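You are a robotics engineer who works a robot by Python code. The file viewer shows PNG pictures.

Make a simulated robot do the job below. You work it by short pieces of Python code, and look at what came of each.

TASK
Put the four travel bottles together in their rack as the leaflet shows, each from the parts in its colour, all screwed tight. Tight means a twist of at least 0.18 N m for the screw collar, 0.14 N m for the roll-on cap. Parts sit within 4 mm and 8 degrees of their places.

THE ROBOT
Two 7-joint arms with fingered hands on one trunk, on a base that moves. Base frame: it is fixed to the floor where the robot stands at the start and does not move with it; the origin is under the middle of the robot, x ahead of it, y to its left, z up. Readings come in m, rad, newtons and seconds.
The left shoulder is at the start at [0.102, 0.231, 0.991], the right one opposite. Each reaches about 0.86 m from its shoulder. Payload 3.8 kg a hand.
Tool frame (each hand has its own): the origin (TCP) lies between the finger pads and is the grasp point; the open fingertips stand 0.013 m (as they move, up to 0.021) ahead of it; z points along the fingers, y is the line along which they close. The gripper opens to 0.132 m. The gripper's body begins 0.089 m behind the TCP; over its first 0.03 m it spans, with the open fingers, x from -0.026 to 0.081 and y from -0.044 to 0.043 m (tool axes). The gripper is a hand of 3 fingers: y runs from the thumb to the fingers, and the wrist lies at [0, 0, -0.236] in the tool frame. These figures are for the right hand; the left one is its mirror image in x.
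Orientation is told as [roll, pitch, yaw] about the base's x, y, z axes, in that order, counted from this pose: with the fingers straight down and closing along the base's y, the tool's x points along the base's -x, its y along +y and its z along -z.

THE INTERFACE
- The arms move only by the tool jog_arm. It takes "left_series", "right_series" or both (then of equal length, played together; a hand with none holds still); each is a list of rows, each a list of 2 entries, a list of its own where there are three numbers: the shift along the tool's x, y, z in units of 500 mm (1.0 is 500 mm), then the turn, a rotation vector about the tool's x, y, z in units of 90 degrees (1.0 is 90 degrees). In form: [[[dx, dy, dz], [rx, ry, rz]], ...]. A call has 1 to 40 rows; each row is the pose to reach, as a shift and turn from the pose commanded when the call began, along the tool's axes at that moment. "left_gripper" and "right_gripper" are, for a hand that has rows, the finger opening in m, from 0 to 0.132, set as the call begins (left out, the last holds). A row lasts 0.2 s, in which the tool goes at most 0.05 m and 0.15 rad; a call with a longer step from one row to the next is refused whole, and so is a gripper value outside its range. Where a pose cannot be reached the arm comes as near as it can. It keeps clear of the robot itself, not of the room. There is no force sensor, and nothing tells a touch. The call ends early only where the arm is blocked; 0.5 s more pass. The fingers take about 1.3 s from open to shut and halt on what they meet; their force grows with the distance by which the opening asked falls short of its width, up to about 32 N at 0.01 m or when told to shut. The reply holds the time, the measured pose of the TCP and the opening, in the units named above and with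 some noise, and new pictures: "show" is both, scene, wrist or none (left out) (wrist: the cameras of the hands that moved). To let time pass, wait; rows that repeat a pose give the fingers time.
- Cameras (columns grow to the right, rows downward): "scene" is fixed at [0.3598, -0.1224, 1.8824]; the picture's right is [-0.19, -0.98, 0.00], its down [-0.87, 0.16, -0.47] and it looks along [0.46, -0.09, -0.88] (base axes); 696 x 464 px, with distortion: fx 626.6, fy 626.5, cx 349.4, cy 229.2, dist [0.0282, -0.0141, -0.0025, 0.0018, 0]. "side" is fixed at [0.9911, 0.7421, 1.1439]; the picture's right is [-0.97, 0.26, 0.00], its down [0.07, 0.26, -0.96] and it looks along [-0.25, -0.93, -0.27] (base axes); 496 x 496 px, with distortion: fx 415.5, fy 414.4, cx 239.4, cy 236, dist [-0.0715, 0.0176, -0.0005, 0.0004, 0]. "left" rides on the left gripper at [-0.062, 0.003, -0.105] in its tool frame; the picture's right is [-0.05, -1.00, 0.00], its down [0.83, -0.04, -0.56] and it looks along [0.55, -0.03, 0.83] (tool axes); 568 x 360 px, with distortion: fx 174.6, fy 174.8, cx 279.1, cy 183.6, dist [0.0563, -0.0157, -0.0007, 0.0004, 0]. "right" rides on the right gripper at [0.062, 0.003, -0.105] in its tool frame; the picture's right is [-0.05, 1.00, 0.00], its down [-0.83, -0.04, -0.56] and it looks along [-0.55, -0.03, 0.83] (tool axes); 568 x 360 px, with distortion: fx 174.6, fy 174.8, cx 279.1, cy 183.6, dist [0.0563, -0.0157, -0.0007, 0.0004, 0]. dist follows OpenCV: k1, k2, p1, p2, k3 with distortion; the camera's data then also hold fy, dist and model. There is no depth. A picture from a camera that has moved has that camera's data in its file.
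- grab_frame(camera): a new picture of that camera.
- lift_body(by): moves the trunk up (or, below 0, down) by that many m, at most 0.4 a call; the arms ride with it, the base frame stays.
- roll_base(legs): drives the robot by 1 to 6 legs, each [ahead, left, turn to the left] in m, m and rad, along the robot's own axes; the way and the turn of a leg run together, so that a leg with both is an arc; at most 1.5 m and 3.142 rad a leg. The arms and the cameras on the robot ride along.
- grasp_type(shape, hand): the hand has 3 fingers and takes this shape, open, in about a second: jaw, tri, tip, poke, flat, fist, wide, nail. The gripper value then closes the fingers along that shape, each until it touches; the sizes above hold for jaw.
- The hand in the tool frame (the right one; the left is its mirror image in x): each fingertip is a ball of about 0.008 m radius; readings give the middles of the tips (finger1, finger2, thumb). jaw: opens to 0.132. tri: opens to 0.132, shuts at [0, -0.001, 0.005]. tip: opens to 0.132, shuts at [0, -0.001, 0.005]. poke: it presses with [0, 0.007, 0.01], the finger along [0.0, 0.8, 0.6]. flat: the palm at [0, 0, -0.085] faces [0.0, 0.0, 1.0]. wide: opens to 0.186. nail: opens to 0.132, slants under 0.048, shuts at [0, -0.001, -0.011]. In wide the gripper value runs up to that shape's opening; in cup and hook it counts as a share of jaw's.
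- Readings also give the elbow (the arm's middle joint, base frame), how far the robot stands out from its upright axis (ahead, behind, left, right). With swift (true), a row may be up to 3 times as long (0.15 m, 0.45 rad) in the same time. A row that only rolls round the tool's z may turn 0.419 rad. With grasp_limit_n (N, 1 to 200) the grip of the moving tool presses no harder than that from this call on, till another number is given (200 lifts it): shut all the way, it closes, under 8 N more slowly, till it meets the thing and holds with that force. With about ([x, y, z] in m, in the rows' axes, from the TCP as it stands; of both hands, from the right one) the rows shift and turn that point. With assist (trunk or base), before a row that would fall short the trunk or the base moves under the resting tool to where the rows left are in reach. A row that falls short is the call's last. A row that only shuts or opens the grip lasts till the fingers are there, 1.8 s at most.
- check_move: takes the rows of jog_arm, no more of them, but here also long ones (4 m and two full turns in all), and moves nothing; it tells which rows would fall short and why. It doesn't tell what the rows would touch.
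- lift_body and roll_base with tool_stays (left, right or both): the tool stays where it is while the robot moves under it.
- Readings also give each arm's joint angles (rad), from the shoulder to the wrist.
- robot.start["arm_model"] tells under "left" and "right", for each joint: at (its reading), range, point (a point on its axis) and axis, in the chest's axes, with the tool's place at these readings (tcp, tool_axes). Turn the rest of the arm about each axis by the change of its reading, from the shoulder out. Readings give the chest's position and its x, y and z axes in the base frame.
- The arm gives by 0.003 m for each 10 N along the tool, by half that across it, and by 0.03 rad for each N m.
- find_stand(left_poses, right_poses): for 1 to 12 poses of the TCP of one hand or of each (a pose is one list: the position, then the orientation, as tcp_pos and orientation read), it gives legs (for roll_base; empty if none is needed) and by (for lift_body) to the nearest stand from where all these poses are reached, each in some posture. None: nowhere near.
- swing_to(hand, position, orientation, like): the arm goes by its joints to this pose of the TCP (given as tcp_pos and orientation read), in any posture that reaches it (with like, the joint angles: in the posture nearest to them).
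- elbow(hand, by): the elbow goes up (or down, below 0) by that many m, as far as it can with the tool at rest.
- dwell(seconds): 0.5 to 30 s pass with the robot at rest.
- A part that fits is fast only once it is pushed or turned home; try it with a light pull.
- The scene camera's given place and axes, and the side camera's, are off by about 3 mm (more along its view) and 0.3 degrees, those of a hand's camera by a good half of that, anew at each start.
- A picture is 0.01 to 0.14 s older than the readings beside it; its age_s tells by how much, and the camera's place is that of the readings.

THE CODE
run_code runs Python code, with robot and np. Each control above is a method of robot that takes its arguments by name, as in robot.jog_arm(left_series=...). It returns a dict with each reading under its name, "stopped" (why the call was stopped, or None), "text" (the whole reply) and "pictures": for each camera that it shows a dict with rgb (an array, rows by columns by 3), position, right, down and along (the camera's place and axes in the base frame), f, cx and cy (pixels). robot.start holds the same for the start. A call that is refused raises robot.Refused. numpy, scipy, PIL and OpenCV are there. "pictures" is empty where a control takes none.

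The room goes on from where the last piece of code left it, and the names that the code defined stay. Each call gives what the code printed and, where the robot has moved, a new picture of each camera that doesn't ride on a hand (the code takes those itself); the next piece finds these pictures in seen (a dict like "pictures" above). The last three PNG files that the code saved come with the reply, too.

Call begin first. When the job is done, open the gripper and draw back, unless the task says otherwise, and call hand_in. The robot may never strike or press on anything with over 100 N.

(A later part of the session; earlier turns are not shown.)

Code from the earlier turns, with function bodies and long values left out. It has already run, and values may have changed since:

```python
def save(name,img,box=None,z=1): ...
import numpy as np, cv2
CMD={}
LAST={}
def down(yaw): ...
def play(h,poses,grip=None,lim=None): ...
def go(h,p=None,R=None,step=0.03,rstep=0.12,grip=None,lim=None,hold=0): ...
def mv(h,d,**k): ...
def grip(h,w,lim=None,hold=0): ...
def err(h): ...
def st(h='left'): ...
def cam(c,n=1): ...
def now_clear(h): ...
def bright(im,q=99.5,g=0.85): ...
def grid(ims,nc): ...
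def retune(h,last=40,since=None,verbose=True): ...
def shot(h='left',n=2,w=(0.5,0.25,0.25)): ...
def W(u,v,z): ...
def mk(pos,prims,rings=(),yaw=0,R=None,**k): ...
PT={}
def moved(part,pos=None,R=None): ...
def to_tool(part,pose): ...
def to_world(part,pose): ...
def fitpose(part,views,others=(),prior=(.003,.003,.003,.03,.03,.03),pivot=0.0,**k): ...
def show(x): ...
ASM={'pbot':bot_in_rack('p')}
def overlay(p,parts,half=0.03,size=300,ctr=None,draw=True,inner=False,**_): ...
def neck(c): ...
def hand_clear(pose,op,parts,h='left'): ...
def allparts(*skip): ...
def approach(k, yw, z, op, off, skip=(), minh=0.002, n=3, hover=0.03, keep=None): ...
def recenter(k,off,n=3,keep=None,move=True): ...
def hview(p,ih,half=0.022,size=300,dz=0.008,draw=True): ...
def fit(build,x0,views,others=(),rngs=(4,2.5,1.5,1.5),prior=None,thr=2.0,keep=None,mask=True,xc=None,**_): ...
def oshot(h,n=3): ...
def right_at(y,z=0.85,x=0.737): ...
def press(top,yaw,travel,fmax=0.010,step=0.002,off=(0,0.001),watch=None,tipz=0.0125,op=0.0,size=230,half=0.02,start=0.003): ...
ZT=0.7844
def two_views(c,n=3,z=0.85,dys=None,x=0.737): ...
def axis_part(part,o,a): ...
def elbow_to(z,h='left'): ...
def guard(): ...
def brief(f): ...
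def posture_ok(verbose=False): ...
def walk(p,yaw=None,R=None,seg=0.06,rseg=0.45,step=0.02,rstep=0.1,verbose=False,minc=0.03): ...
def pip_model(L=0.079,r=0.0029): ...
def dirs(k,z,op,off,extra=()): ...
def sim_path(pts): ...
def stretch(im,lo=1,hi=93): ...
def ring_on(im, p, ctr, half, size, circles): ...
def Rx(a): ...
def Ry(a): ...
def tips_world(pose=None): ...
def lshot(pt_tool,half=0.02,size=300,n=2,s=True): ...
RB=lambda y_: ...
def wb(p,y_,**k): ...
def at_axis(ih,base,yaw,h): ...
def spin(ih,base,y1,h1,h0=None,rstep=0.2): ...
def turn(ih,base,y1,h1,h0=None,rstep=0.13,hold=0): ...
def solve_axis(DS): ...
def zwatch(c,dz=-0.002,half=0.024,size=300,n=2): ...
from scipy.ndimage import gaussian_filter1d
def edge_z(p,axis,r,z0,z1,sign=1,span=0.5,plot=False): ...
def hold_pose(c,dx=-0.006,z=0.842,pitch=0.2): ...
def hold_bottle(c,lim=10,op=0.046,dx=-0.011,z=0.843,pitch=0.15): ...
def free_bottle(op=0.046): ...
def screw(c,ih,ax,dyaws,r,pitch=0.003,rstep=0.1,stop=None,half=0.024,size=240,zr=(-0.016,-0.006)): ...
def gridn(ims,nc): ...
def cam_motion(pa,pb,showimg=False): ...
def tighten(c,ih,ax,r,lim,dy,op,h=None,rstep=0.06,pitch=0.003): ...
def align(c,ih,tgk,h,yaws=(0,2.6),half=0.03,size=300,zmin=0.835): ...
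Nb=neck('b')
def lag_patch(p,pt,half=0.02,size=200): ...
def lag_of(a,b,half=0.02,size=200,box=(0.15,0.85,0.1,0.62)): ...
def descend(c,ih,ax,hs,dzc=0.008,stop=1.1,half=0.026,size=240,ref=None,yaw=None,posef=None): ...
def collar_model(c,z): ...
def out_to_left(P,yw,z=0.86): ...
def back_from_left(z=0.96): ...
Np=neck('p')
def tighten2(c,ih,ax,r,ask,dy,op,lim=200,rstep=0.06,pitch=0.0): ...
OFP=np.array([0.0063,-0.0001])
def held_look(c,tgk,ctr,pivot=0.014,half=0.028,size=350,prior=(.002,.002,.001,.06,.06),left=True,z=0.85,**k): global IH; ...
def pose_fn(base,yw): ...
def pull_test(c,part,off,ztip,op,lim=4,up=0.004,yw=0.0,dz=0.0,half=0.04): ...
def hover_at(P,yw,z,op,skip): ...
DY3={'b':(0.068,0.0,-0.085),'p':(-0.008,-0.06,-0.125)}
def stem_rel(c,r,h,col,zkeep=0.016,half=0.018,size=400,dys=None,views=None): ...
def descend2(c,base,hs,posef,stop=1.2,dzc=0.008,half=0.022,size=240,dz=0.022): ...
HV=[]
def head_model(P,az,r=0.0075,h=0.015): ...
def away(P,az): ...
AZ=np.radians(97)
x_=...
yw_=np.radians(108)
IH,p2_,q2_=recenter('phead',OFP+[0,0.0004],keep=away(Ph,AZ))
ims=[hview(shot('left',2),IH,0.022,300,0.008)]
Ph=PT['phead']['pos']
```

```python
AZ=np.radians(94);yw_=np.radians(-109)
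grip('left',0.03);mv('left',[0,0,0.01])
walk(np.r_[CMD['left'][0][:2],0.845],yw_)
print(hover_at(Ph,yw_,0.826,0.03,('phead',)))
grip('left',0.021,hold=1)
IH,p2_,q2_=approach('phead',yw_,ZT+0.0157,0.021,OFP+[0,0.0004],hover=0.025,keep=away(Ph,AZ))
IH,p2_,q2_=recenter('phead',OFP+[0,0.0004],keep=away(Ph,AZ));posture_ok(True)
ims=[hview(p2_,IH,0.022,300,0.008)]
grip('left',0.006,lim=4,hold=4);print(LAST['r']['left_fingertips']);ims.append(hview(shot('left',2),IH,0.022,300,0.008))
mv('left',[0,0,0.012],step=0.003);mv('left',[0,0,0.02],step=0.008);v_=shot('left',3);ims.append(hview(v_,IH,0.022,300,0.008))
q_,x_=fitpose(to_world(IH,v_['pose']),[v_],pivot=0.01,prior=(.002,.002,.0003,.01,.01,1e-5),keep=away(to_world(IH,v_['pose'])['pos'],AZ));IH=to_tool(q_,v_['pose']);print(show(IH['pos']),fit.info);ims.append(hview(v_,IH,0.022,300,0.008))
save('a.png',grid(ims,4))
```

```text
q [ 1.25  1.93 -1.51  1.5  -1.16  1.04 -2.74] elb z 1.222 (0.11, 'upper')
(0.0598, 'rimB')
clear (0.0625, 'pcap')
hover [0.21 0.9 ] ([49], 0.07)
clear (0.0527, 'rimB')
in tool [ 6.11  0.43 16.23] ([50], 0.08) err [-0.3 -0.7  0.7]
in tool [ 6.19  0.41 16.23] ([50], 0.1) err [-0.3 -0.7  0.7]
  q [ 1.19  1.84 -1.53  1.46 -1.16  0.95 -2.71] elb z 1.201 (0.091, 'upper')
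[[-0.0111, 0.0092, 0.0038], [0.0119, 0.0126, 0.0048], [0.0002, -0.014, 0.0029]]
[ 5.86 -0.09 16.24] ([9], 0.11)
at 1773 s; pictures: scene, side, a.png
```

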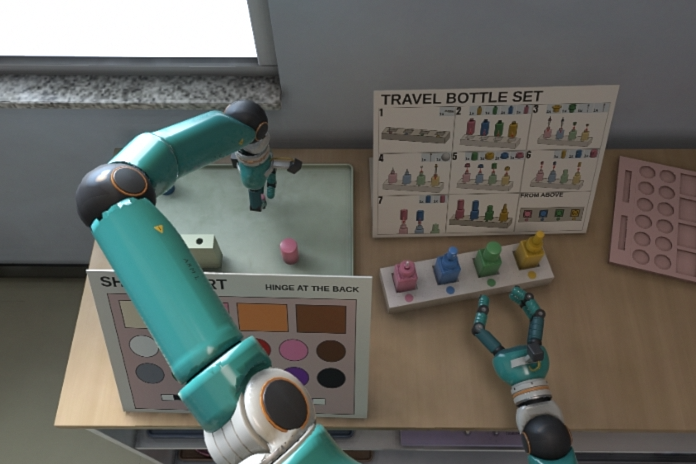

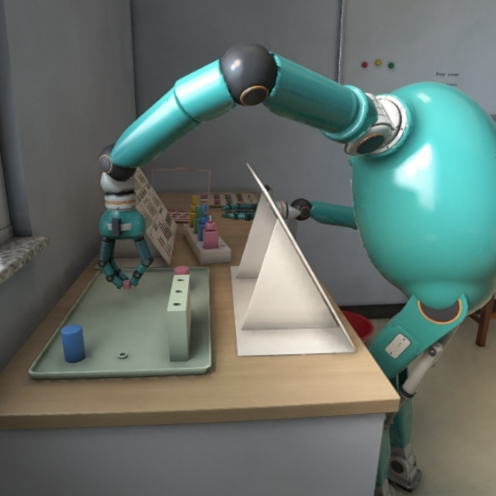

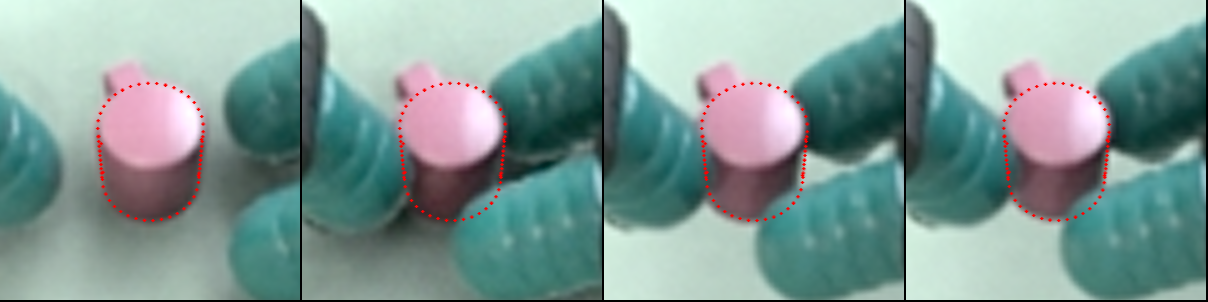

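```python
guard()
PT.pop('phead',None)
walk(W(1.0,0.08,0.88),-1.5);walk(W(0.92,0.0,0.95),-0.9);walk(W(0.86,-0.12,0.965),-0.58)
if LAST['r']['left_elbow'][2]<1.22: elbow_to(1.245)
YH=np.radians(-33.3)
walk(np.r_[at_axis(IH,Np,YH,0)[0][:2],0.965],YH)
walk(at_axis(IH,Np,YH,0.028)[0],YH);retune('left')
walk(at_axis(IH,Np,YH,0.027)[0],YH)
DY3['p']=(-0.008,-0.06,-0.125)
V_=two_views('p',dys=DY3['p'])
ims=[overlay(v_,[],0.018,400,Np+[0,0,0.028],draw=0) for v_ in V_]
save('a.png',gridn(ims,3));print([np.degrees(np.arctan2(*(v_['position']-Np)[1::-1]))%360 for v_ in V_])
```

```text
q [ 1.3   1.9  -1.39  1.55 -1.23  1.18 -2.19] elb z 1.22 (0.108, 'upper')
  q [ 1.4   1.96 -1.2   1.89 -1.29  1.37 -1.21] elb z 1.241 (0.123, 'upper')
  q [ 1.51  1.66 -1.07  1.98 -1.37  1.54 -0.47] elb z 1.208 (0.08, 'hand')
left cmd [ 0.8227 -0.2777  0.965 ] ori [ 0.    0.   -0.58] err mm [ 1.   0.1 -0.3] mrad [ 2. -1.  2.] open 0.0099 q [1.963, 1.688, -1.618, 1.99, -1.325, 1.414, -0.499] elb [0.8192, 0.0188, 1.2404]
  q [ 1.97  1.59 -1.59  2.01 -1.33  1.41 -0.37] elb z 1.239 (0.073, 'hand')
  q [ 1.94  1.56 -1.68  2.03 -1.39  1.3  -0.36] elb z 1.231 (0.069, 'hand')
retune left 40 [ 0.46  0.18 -0.1 ] [ 0.2 -1.2 -0. ]
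  q [ 1.94  1.56 -1.68  2.03 -1.39  1.3  -0.35] elb z 1.234 (0.069, 'hand')
[np.float64(219.88976281826083), np.float64(203.08417634210647), np.float64(185.50602019135331)]
at 1788 s; pictures: scene, side, a.png
```

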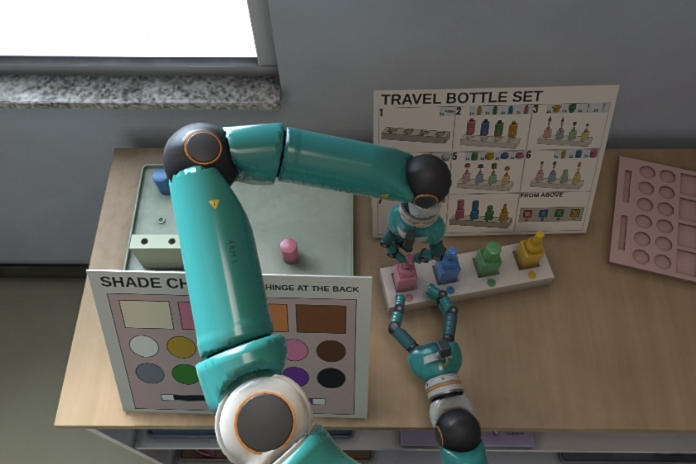

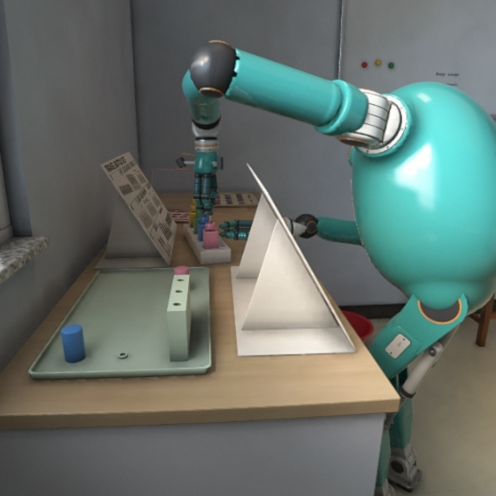

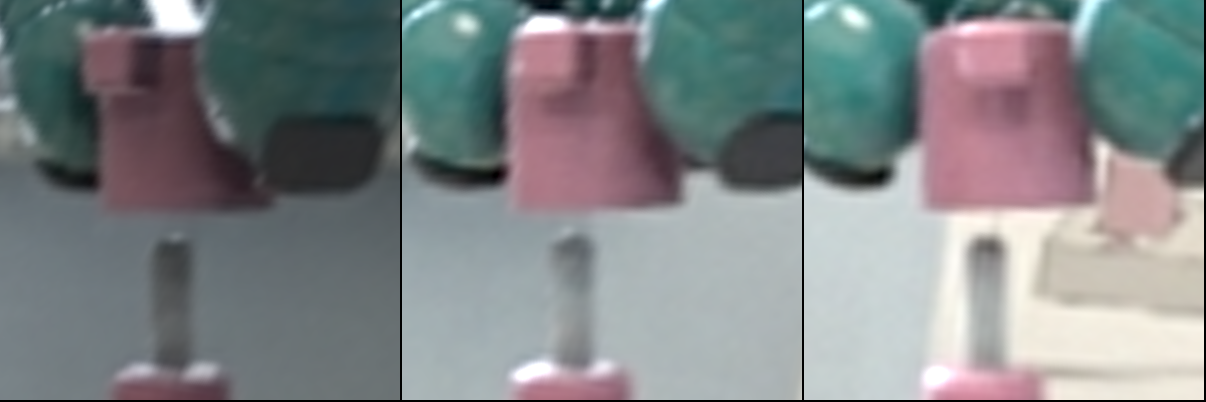

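```python
IH['R']=CMD['left'][1].T;YH-=np.radians(1.5)
BASE=Np+np.array([0.0006,0.0023,0]);pf_=pose_fn(BASE,YH)
go('left',*pf_(0.0262),step=0.001,rstep=0.02,hold=2);LAST['yaw']=YH
V_=two_views('p',dys=DY3['p'])
ims=[overlay(v_,[],0.018,400,Np+[0,0,0.028],draw=0) for v_ in V_]
save('a.png',gridn(ims,3));print([np.degrees(np.arctan2(*(v_['position']-Np)[1::-1]))%360 for v_ in V_])
```

```text
[np.float64(185.53163740703218), np.float64(203.21870554151852), np.float64(220.13401143404212)]
at 1791 s; pictures: scene, side, a.png
```

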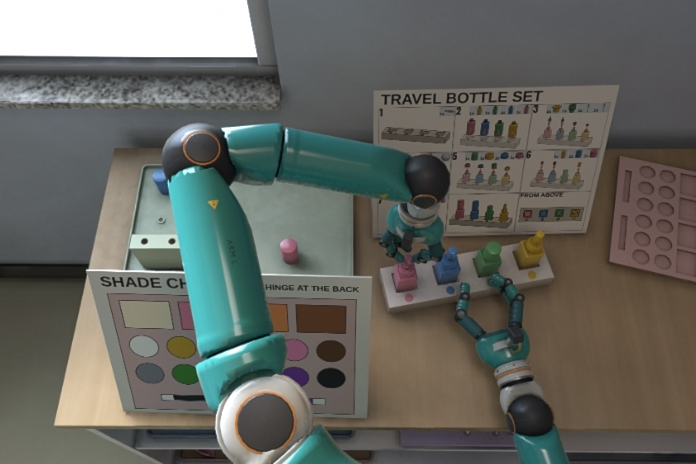

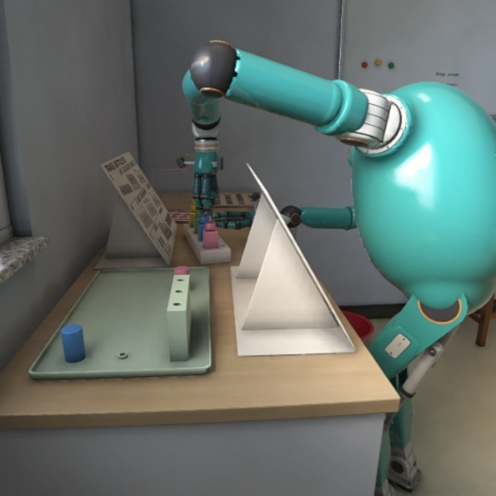

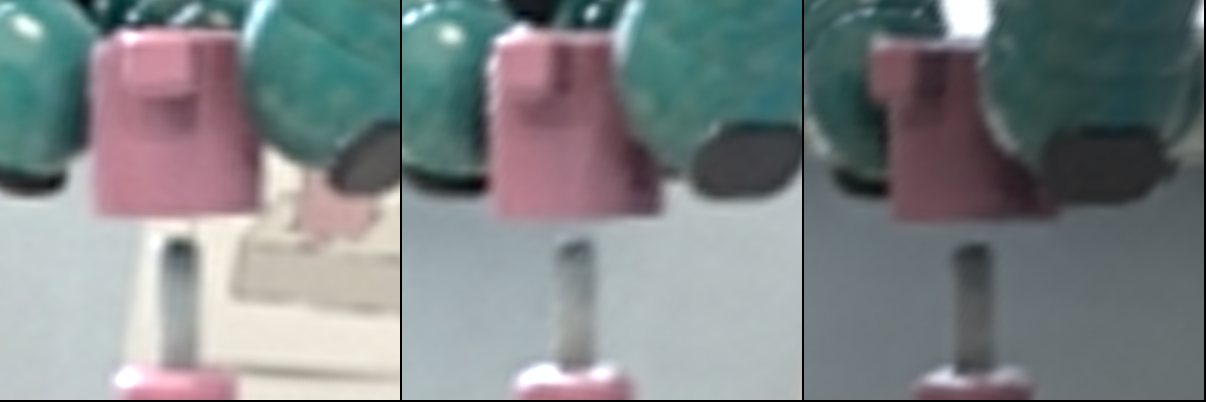

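```python
BASE=BASE+np.array([-0.0004,-0.0001,0]);pf_=pose_fn(BASE,YH)
right_at(Np[1]-0.008,0.85)
ims=descend2('p',BASE,[0.0255,0.024,0.0225,0.021,0.0195,0.018,0.0165,0.015,0.0135],pf_,stop=1.6,dzc=0.006)
save('a.png',gridn(ims,5))
```

```text
h 25.5 lag [-0.  0.] 1.0 err [-0.3  1.2  0.5] [[-11.6, 8.4, 3.3], [12.1, 12.4, 5.0], [-0.3, -14.2, 3.3]]
h 24.0 lag [-0.06  0.65] 0.99 err [-0.2 -0.1 -1.1] [[-11.6, 8.4, 3.3], [12.1, 12.4, 5.0], [-0.3, -14.2, 3.3]]
h 22.5 lag [0.03 1.19] 0.97 err [-1.2  0.2  1.1] [[-11.6, 8.4, 3.3], [12.1, 12.4, 5.0], [-0.3, -14.2, 3.3]]
h 21.0 lag [-0.08  1.54] 0.98 err [-0.1 -0.8  1.2] [[-11.6, 8.4, 3.3], [12.1, 12.4, 5.0], [-0.4, -13.4, 3.2]]
h 19.5 lag [-0.07  2.66] 0.99 err [-1.8  0.2  1.5] [[-11.6, 8.4, 3.3], [12.1, 12.4, 5.0], [-0.4, -13.4, 3.2]]
at 1796 s; pictures: scene, side, a.png
```

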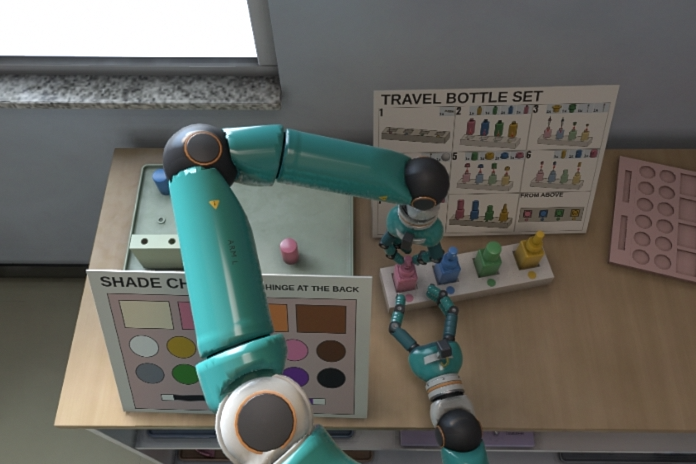

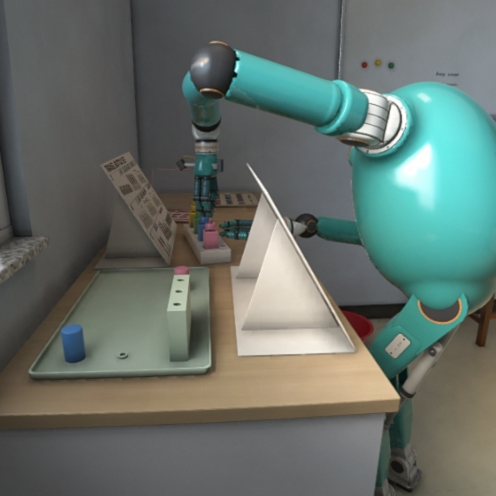

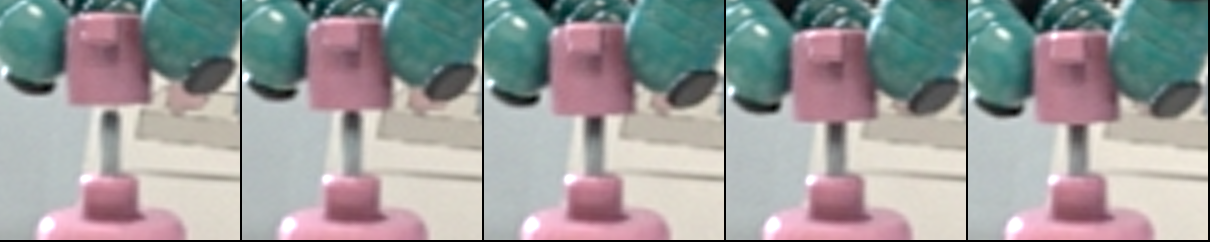

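```python
V_=two_views('p',dys=DY3['p'])
ims=[overlay(v_,[],0.018,400,Np+[0,0,0.024],draw=0) for v_ in V_]
pd=cam('side',4);ims2=[hview(shot('left',3),IH,0.022,400,0.008),overlay(pd,[],0.04,400,Np+[0,0,0.02],draw=0)]
save('a.png',gridn(ims+ims2,3));print([np.degrees(np.arctan2(*(v_['position']-Np)[1::-1]))%360 for v_ in V_])
```

```text
[np.float64(185.57380033010912), np.float64(202.8663251581048), np.float64(219.9885903789748)]
at 1798 s; pictures: scene, side, a.png
```

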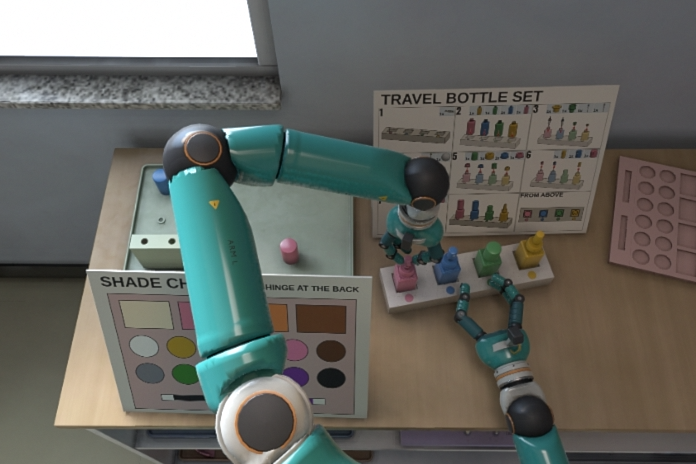

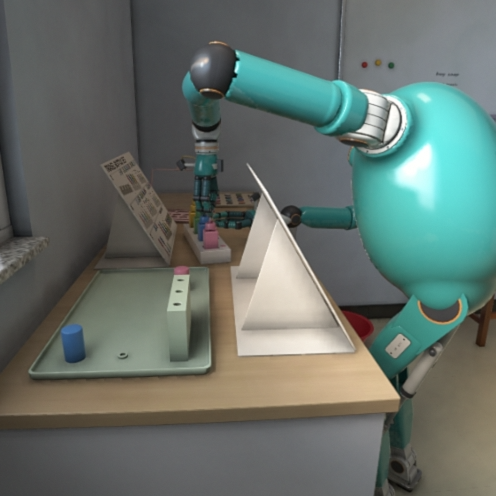

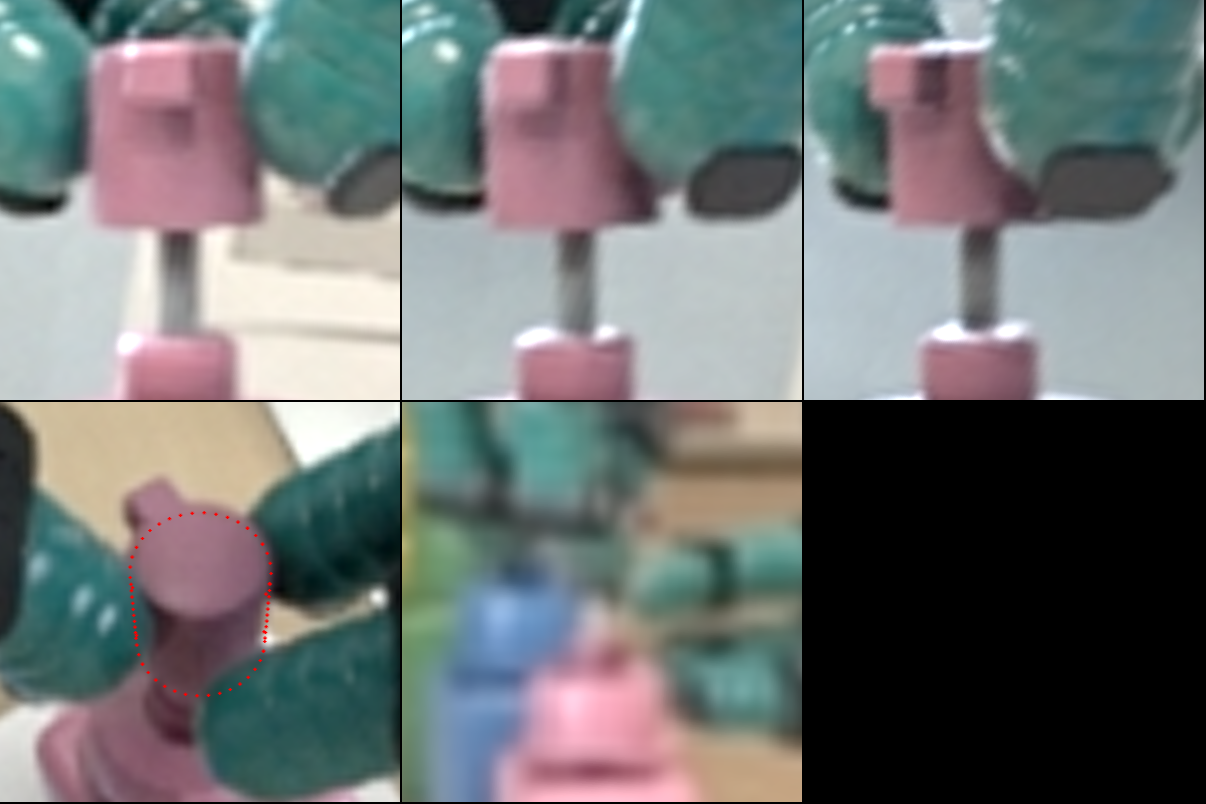

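```python
def stem_gap(p,c):
    """height of the head's lower edge over the neck's top"""
    N_=neck(c);im=np.asarray(overlay(p,[],0.018,400,N_+[0,0,0.024],draw=0),float)
    ch_=(im[...,0]-im[...,1])/(im.sum(2)+30) if c=='p' else (im[...,2]-im[...,0])/(im.sum(2)+30)
    prof=np.r_[[ch_[:,110:135].mean(1),ch_[:,222:245].mean(1)]].mean(0);d=-gaussian_filter1d(prof,3,order=1);i=170+int(np.argmax(d[170:325]))
    return 24+(200-i)/11.11
right_at(Np[1]-0.008,0.85)
print('edge',stem_gap(shot('right',2),'p'))
grip('left',0.0,lim=8,hold=3);print(LAST['r']['left_fingertips']);ims=[]
def snap(tag):
    p_=shot('right',2);print(tag,'edge %.2f'%stem_gap(p_,'p'),err('left')[0].round(1),LAST['r']['left_fingertips']);ims.append(overlay(p_,[],0.018,240,Np+[0,0,0.024],draw=0))
snap('grip')
for h_ in(0.0195,0.018):
    P0_,R0_=pf_(h_)
    play('left',[(P0_+0.0005*np.array([np.cos(a),np.sin(a),0]),R0_) for a in np.arange(0,2*np.pi,np.pi/3)]+[(P0_,R0_)]*2,None,None);snap('wiggle %.1f'%(h_*1000))
save('a.png',gridn(ims,3))
```

```text
edge 22.46984698469847
[[-0.0123, 0.0048, 0.0031], [0.0121, 0.0124, 0.005], [0.0005, -0.0133, 0.0027]]
grip edge 22.56 [-2.  -0.1  1.2] [[-0.0123, 0.0048, 0.0031], [0.0121, 0.0124, 0.005], [0.0005, -0.0133, 0.0027]]
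wiggle 19.5 edge 22.56 [-1.4 -0.2  1.2] [[-0.0123, 0.0048, 0.0031], [0.0121, 0.0124, 0.005], [0.0005, -0.0133, 0.0027]]
wiggle 18.0 edge 22.47 [-0.  -0.1  2.6] [[-0.0123, 0.0048, 0.0031], [0.0121, 0.0124, 0.005], [0.0005, -0.0133, 0.0027]]
at 1803 s; pictures: scene, side, a.png
```

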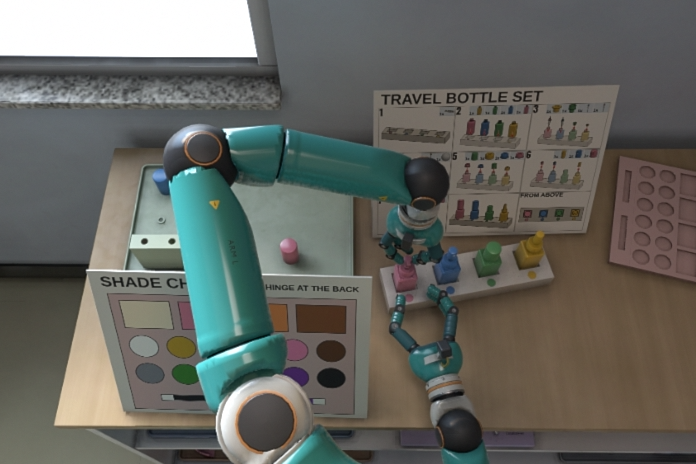

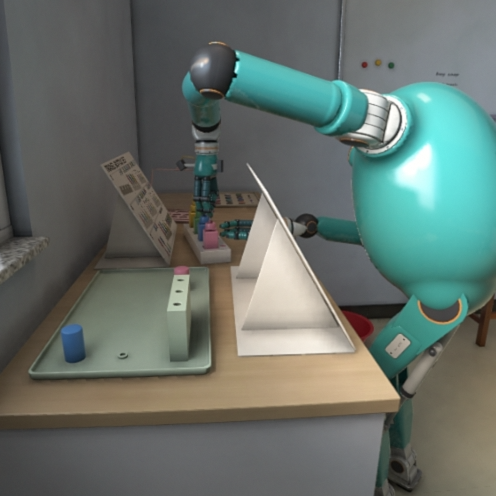

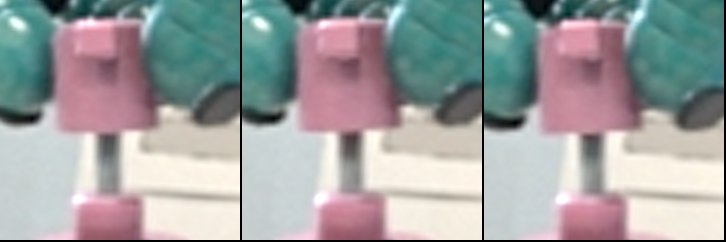

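```python
go('left',*pf_(0.0232),step=0.001,hold=2)
V_=two_views('p',dys=(0.0,-0.06,-0.125,-0.17)) if False else two_views('p',dys=(-0.008,-0.07,-0.125,-0.17))
ims=[overlay(v_,[],0.014,500,Np+[0,0,0.027],draw=0) for v_ in V_]
save('a.png',gridn(ims,2));print([np.degrees(np.arctan2(*(v_['position']-Np)[1::-1]))%360 for v_ in V_],err('left'))
```

```text
[np.float64(185.65130621276649), np.float64(206.17797606388228), np.float64(219.8858023301662), np.float64(228.33409164172147)] (array([-0.4398, -0.1996, -1.2253]), array([ 1.6419, -1.1419, -0.6254]))
at 1808 s; pictures: scene, side, a.png
```

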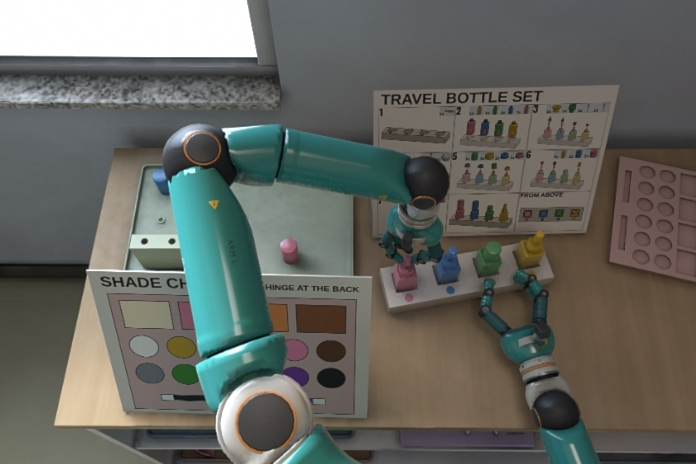

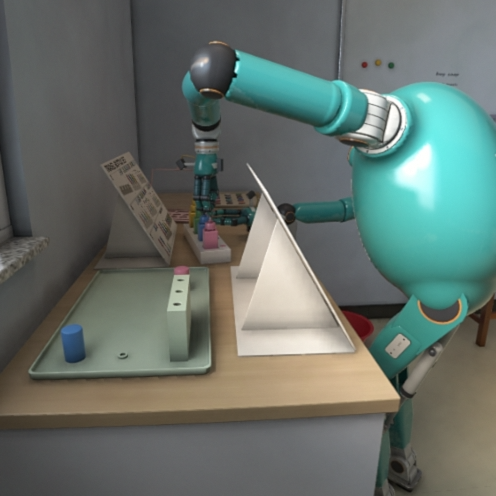

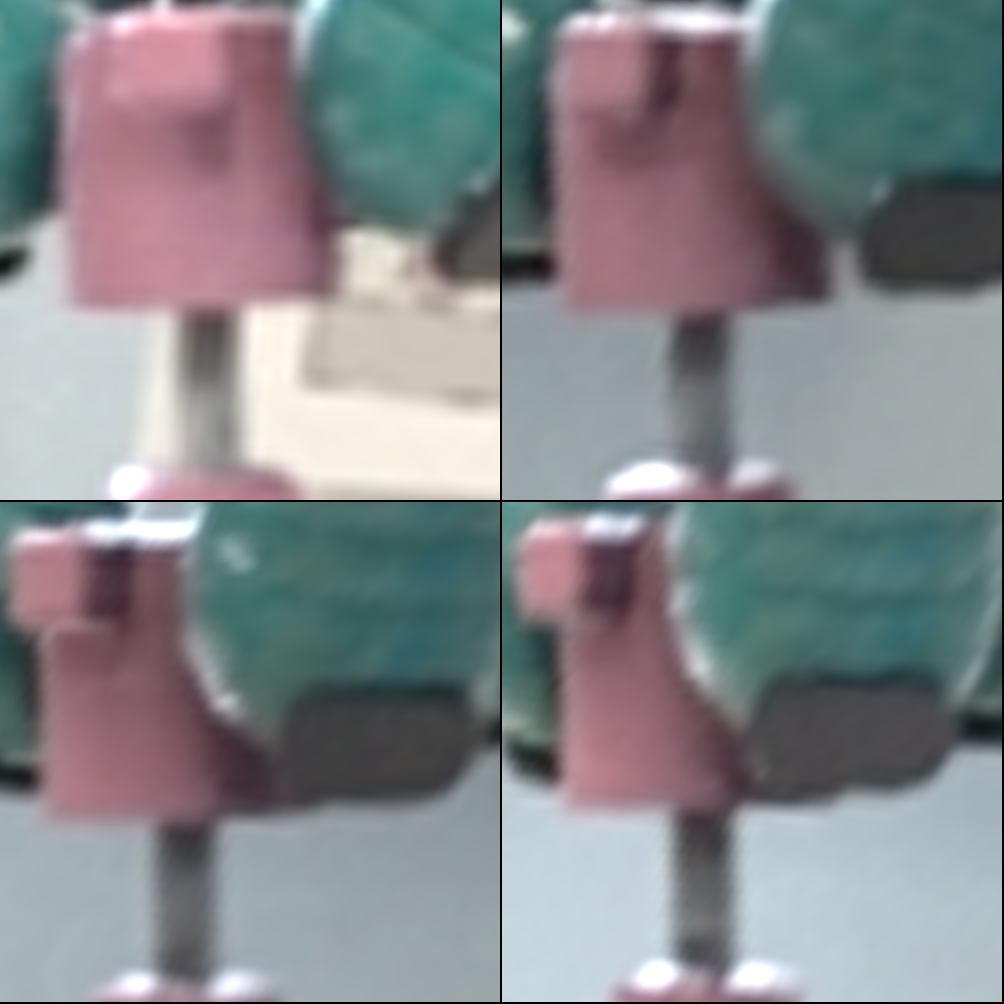

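```python
right_at(Np[1]-0.008,0.85)
go('left',*pf_(0.0200),step=0.001,hold=2)
grip('left',0.024,hold=2);mv('left',[0,0,0.028],step=0.007)
go('left',np.r_[CMD['left'][0][:2],0.945],down(0.0),step=0.01);LAST['yaw']=0.0
a0=shot('right',3);print('edge',stem_gap(a0,'p'))
TOP=Np+np.array([0.0,0.002,0.038-0.001])
ims2=press(TOP,0.0,0.006,fmax=0.0055,off=(0,0.005),watch=Np+[0,0,0.024],tipz=0.012,size=240,half=0.022,start=0.004)
mv('left',[0,0,0.025],step=0.004,hold=1)
a1=shot('right',3);print('edge',stem_gap(a1,'p'))
save('a.png',gridn([overlay(a0,[],0.022,240,Np+[0,0,0.024],draw=0)]+ims2+[overlay(a1,[],0.022,240,Np+[0,0,0.024],draw=0)],5))
```

```text
edge 21.38973897389739
cmd 0.0  give [0.  1.6 0.1]  sunk -0.1 [[-0.0119, 0.0005, 0.0029], [0.0122, -0.0002, 0.0029], [0.0001, 0.0006, 0.0012]]
cmd 2.0  give [-0.3  0.2  1.7]  sunk 0.3 [[-0.0122, 0.0012, 0.0047], [0.011, 0.0012, 0.0037], [0.0, 0.001, 0.0019]]
cmd 4.0  give [-0.6 -0.1 -0.6]  sunk 4.6 [[-0.0114, -0.0009, 0.0032], [0.0114, -0.0013, 0.0033], [0.0001, 0.0012, 0.0017]]
cmd 6.0  give [-0.8 -0.1  0.9]  sunk 5.1 [[-0.0122, 0.0006, 0.004], [0.0114, -0.0007, 0.0041], [-0.0005, 0.0, 0.0022]]
cmd 8.0  give [-2.  -1.2  1.5]  sunk 6.5 [[-0.0122, 0.0006, 0.004], [0.0125, 0.0007, 0.004], [0.0002, -0.0008, 0.0018]]
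cmd 10.0  give [-1.  -3.   2.4]  sunk 7.6 [[-0.0122, 0.0006, 0.004], [0.0125, -0.0002, 0.0039], [0.0005, 0.0, 0.0024]]
cmd 12.0  give [-1.4 -2.5  4.2]  sunk 7.8 [[-0.0122, 0.0006, 0.004], [0.0125, -0.0002, 0.0039], [0.0005, 0.0, 0.0024]]
edge 18.05940594059406
at 1826 s; pictures: scene, side, a.png
```

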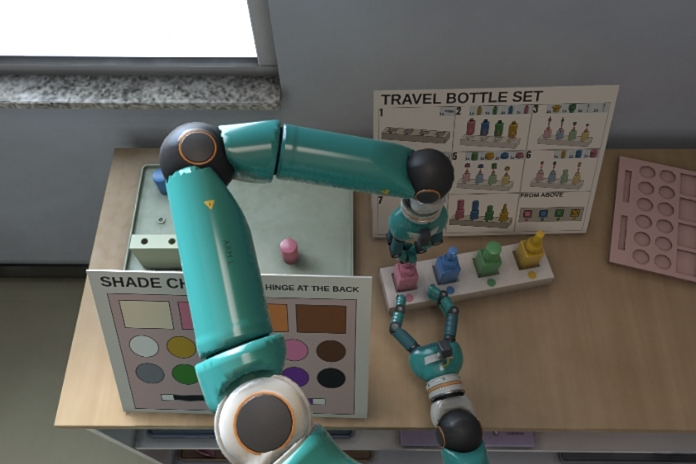

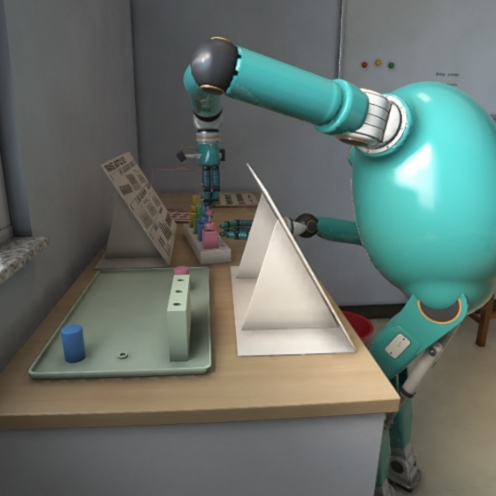

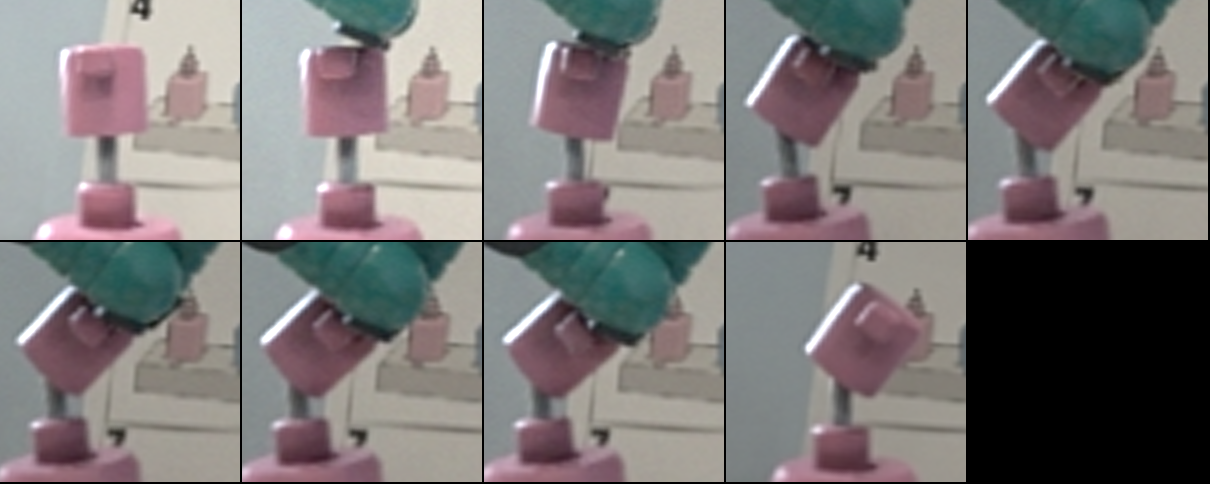

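```python
V_=two_views('p',dys=(-0.008,-0.07,-0.125,-0.17),n=4)
vl_=oshot('left',4)
CT=Np+np.array([0,0,0.026])
ims=[overlay(v_,[],0.02,400,CT,draw=0) for v_ in V_+[vl_]]
save('a.png',gridn(ims,3));print([np.degrees(np.arctan2(*(v_['position']-Np)[1::-1]))%360 for v_ in V_],CMD['left'][0]-Np)
```

```text
[np.float64(185.4904292683088), np.float64(205.90422162708762), np.float64(219.62425307623786), np.float64(228.36334379387355)] [ 0.    -0.003  0.062]
at 1832 s; pictures: scene, side, a.png
```

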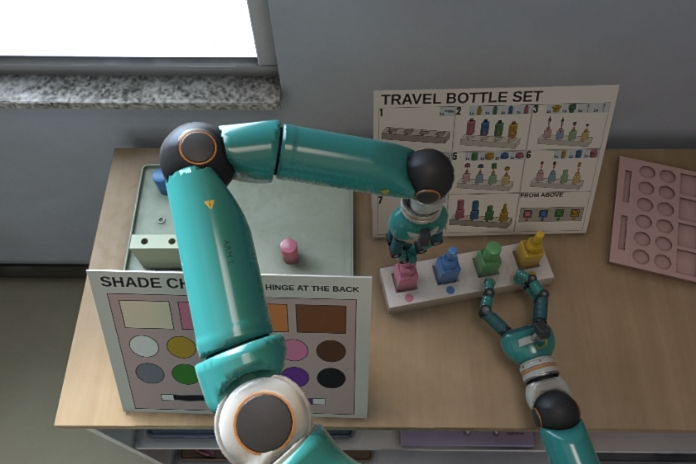

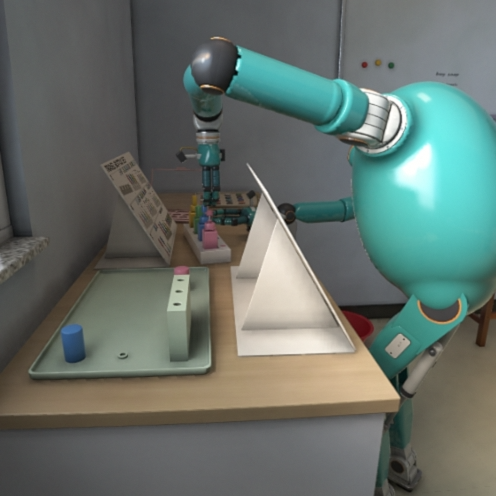

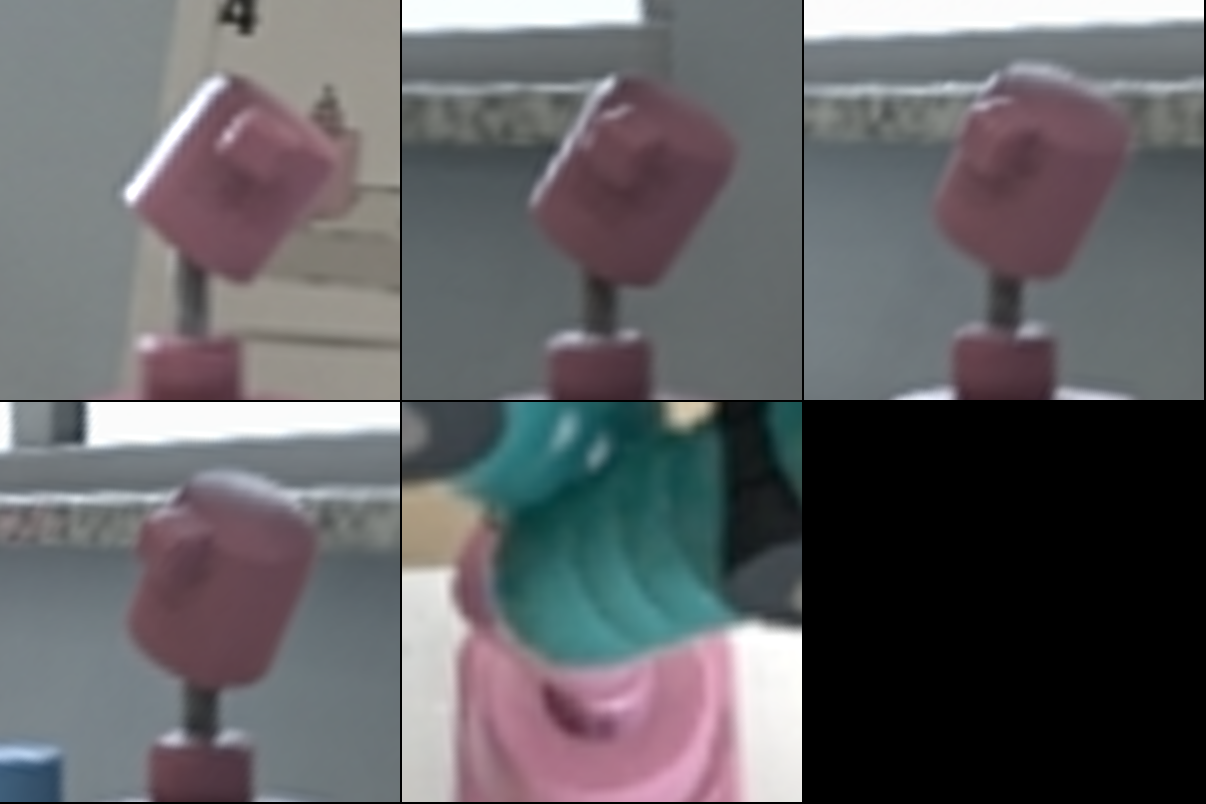

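```python
def tilt_head(x,sh=(0,0,0)):
    a=np.array([x[3],x[4],np.sqrt(1-x[3]**2-x[4]**2)])
    return axis_part(head_model([0,0,0],0,0.0076,0.0163),Np+np.array(x[:3])+np.array(sh),a)
x0_=np.r_[0.0,0.0015,0.0232,-0.08,-0.63,np.zeros(12)]
VV=[];idx=[]
for i_,v_ in enumerate(V_):
    a=dict(v_);a['occ']=[];VV+= [a,dict(a),dict(a)];idx+=[(i_,0),(i_,1),(i_,2)]
stem_=mk(Np,[('cyl',0.005,0.005,0.0122)],nl=8,col='p')
def b_(x): return [tilt_head(x,x[5+3*i:8+3*i]) if j==0 else moved([stem_,ASM['pcol']][j-1],[stem_,ASM['pcol']][j-1]['pos']+x[5+3*i:8+3*i]) for i,j in idx]
x_=fit(b_,x0_,VV,prior=[0.003,0.003,0.003,0.1,0.1]+[0.0015]*12,rngs=(4,2.5,1.5,1.2))
print(show(x_[:3]),x_[3:5],show(x_[5:]),fit.info)
ps=b_(x_);ims=[overlay(v_,ps[3*i_:3*i_+3],0.02,400,CT) for i_,v_ in enumerate(V_)]
save('a.png',gridn(ims,2));XH=x_.copy()
```

```text
[-0.6   0.01 22.6 ] [-0.047  -0.5719] [ 2.14  0.88 -0.96  2.94  1.68 -1.33  0.01  0.    0.06 -0.09 -0.21 -0.54] ([55, 32, 75, 60, 42, 70, 52, 41, 62, 46, 41, 59], 0.2)
at 1832 s; pictures: a.png
```

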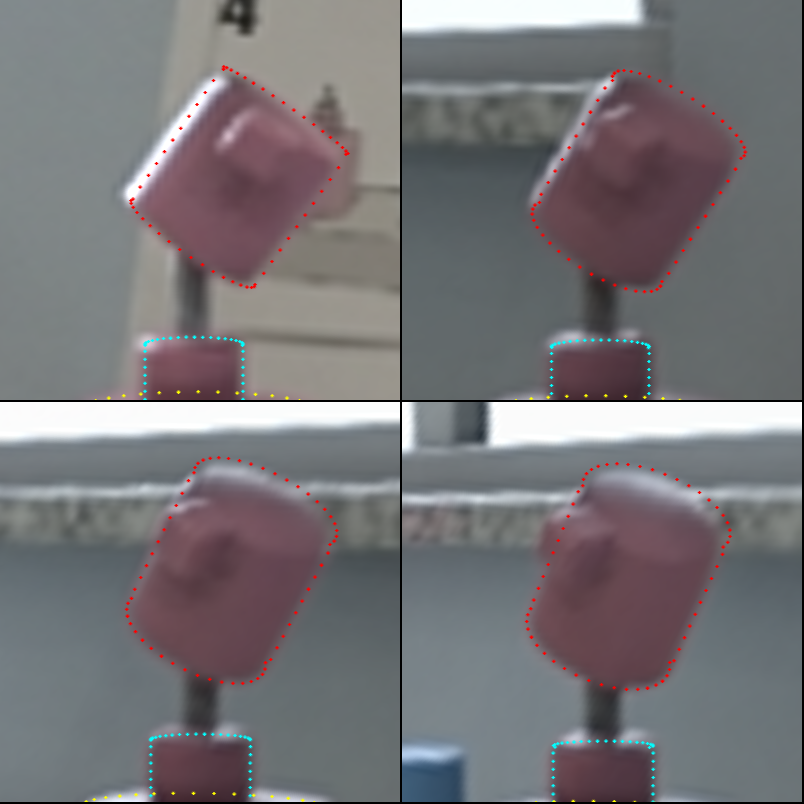

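```python
import inspect
guard()
print(Np,Nb,CMD['left'][0],CMD['right'][0],LAST['yaw'], OFP, XH, DY3)
st('left')
v=shot('right',3); 
a=overlay(v,[],0.035,500,Np+[0,0,0.02],draw=False)
vl=shot('left',3)
b=overlay(vl,[],0.035,500,Np+[0,0,0.02],draw=False)
save('a.png',np.hstack([stretch(a,1,99),stretch(b,1,99)]))
save('b.png',vl['rgb'],z=2)
save('c.png',v['rgb'],z=2)
```

```text
[ 0.7864 -0.3044  0.8778] [ 0.7867 -0.381   0.8776] [ 0.7864 -0.3074  0.9398] [ 0.737  -0.4744  0.85  ] 0.0 [ 0.0063 -0.0001] [-0.0006  0.      0.0226 -0.047  -0.5719  0.0021  0.0009 -0.001   0.0029  0.0017 -0.0013  0.      0.      0.0001 -0.0001 -0.0002 -0.0005] {'b': (0.068, 0.0, -0.085), 'p': (-0.008, -0.06, -0.125)}
left cmd [ 0.7864 -0.3074  0.9398] ori [0. 0. 0.] err mm [-0.4  0.1 -0.9] mrad [-1. -2.  3.] open 0.0 q [1.957, 1.574, -1.648, 2.039, -1.365, 1.342, 0.232] elb [0.8253, -0.0188, 1.237]
at 1834 s; pictures: a.png, b.png, c.png
```

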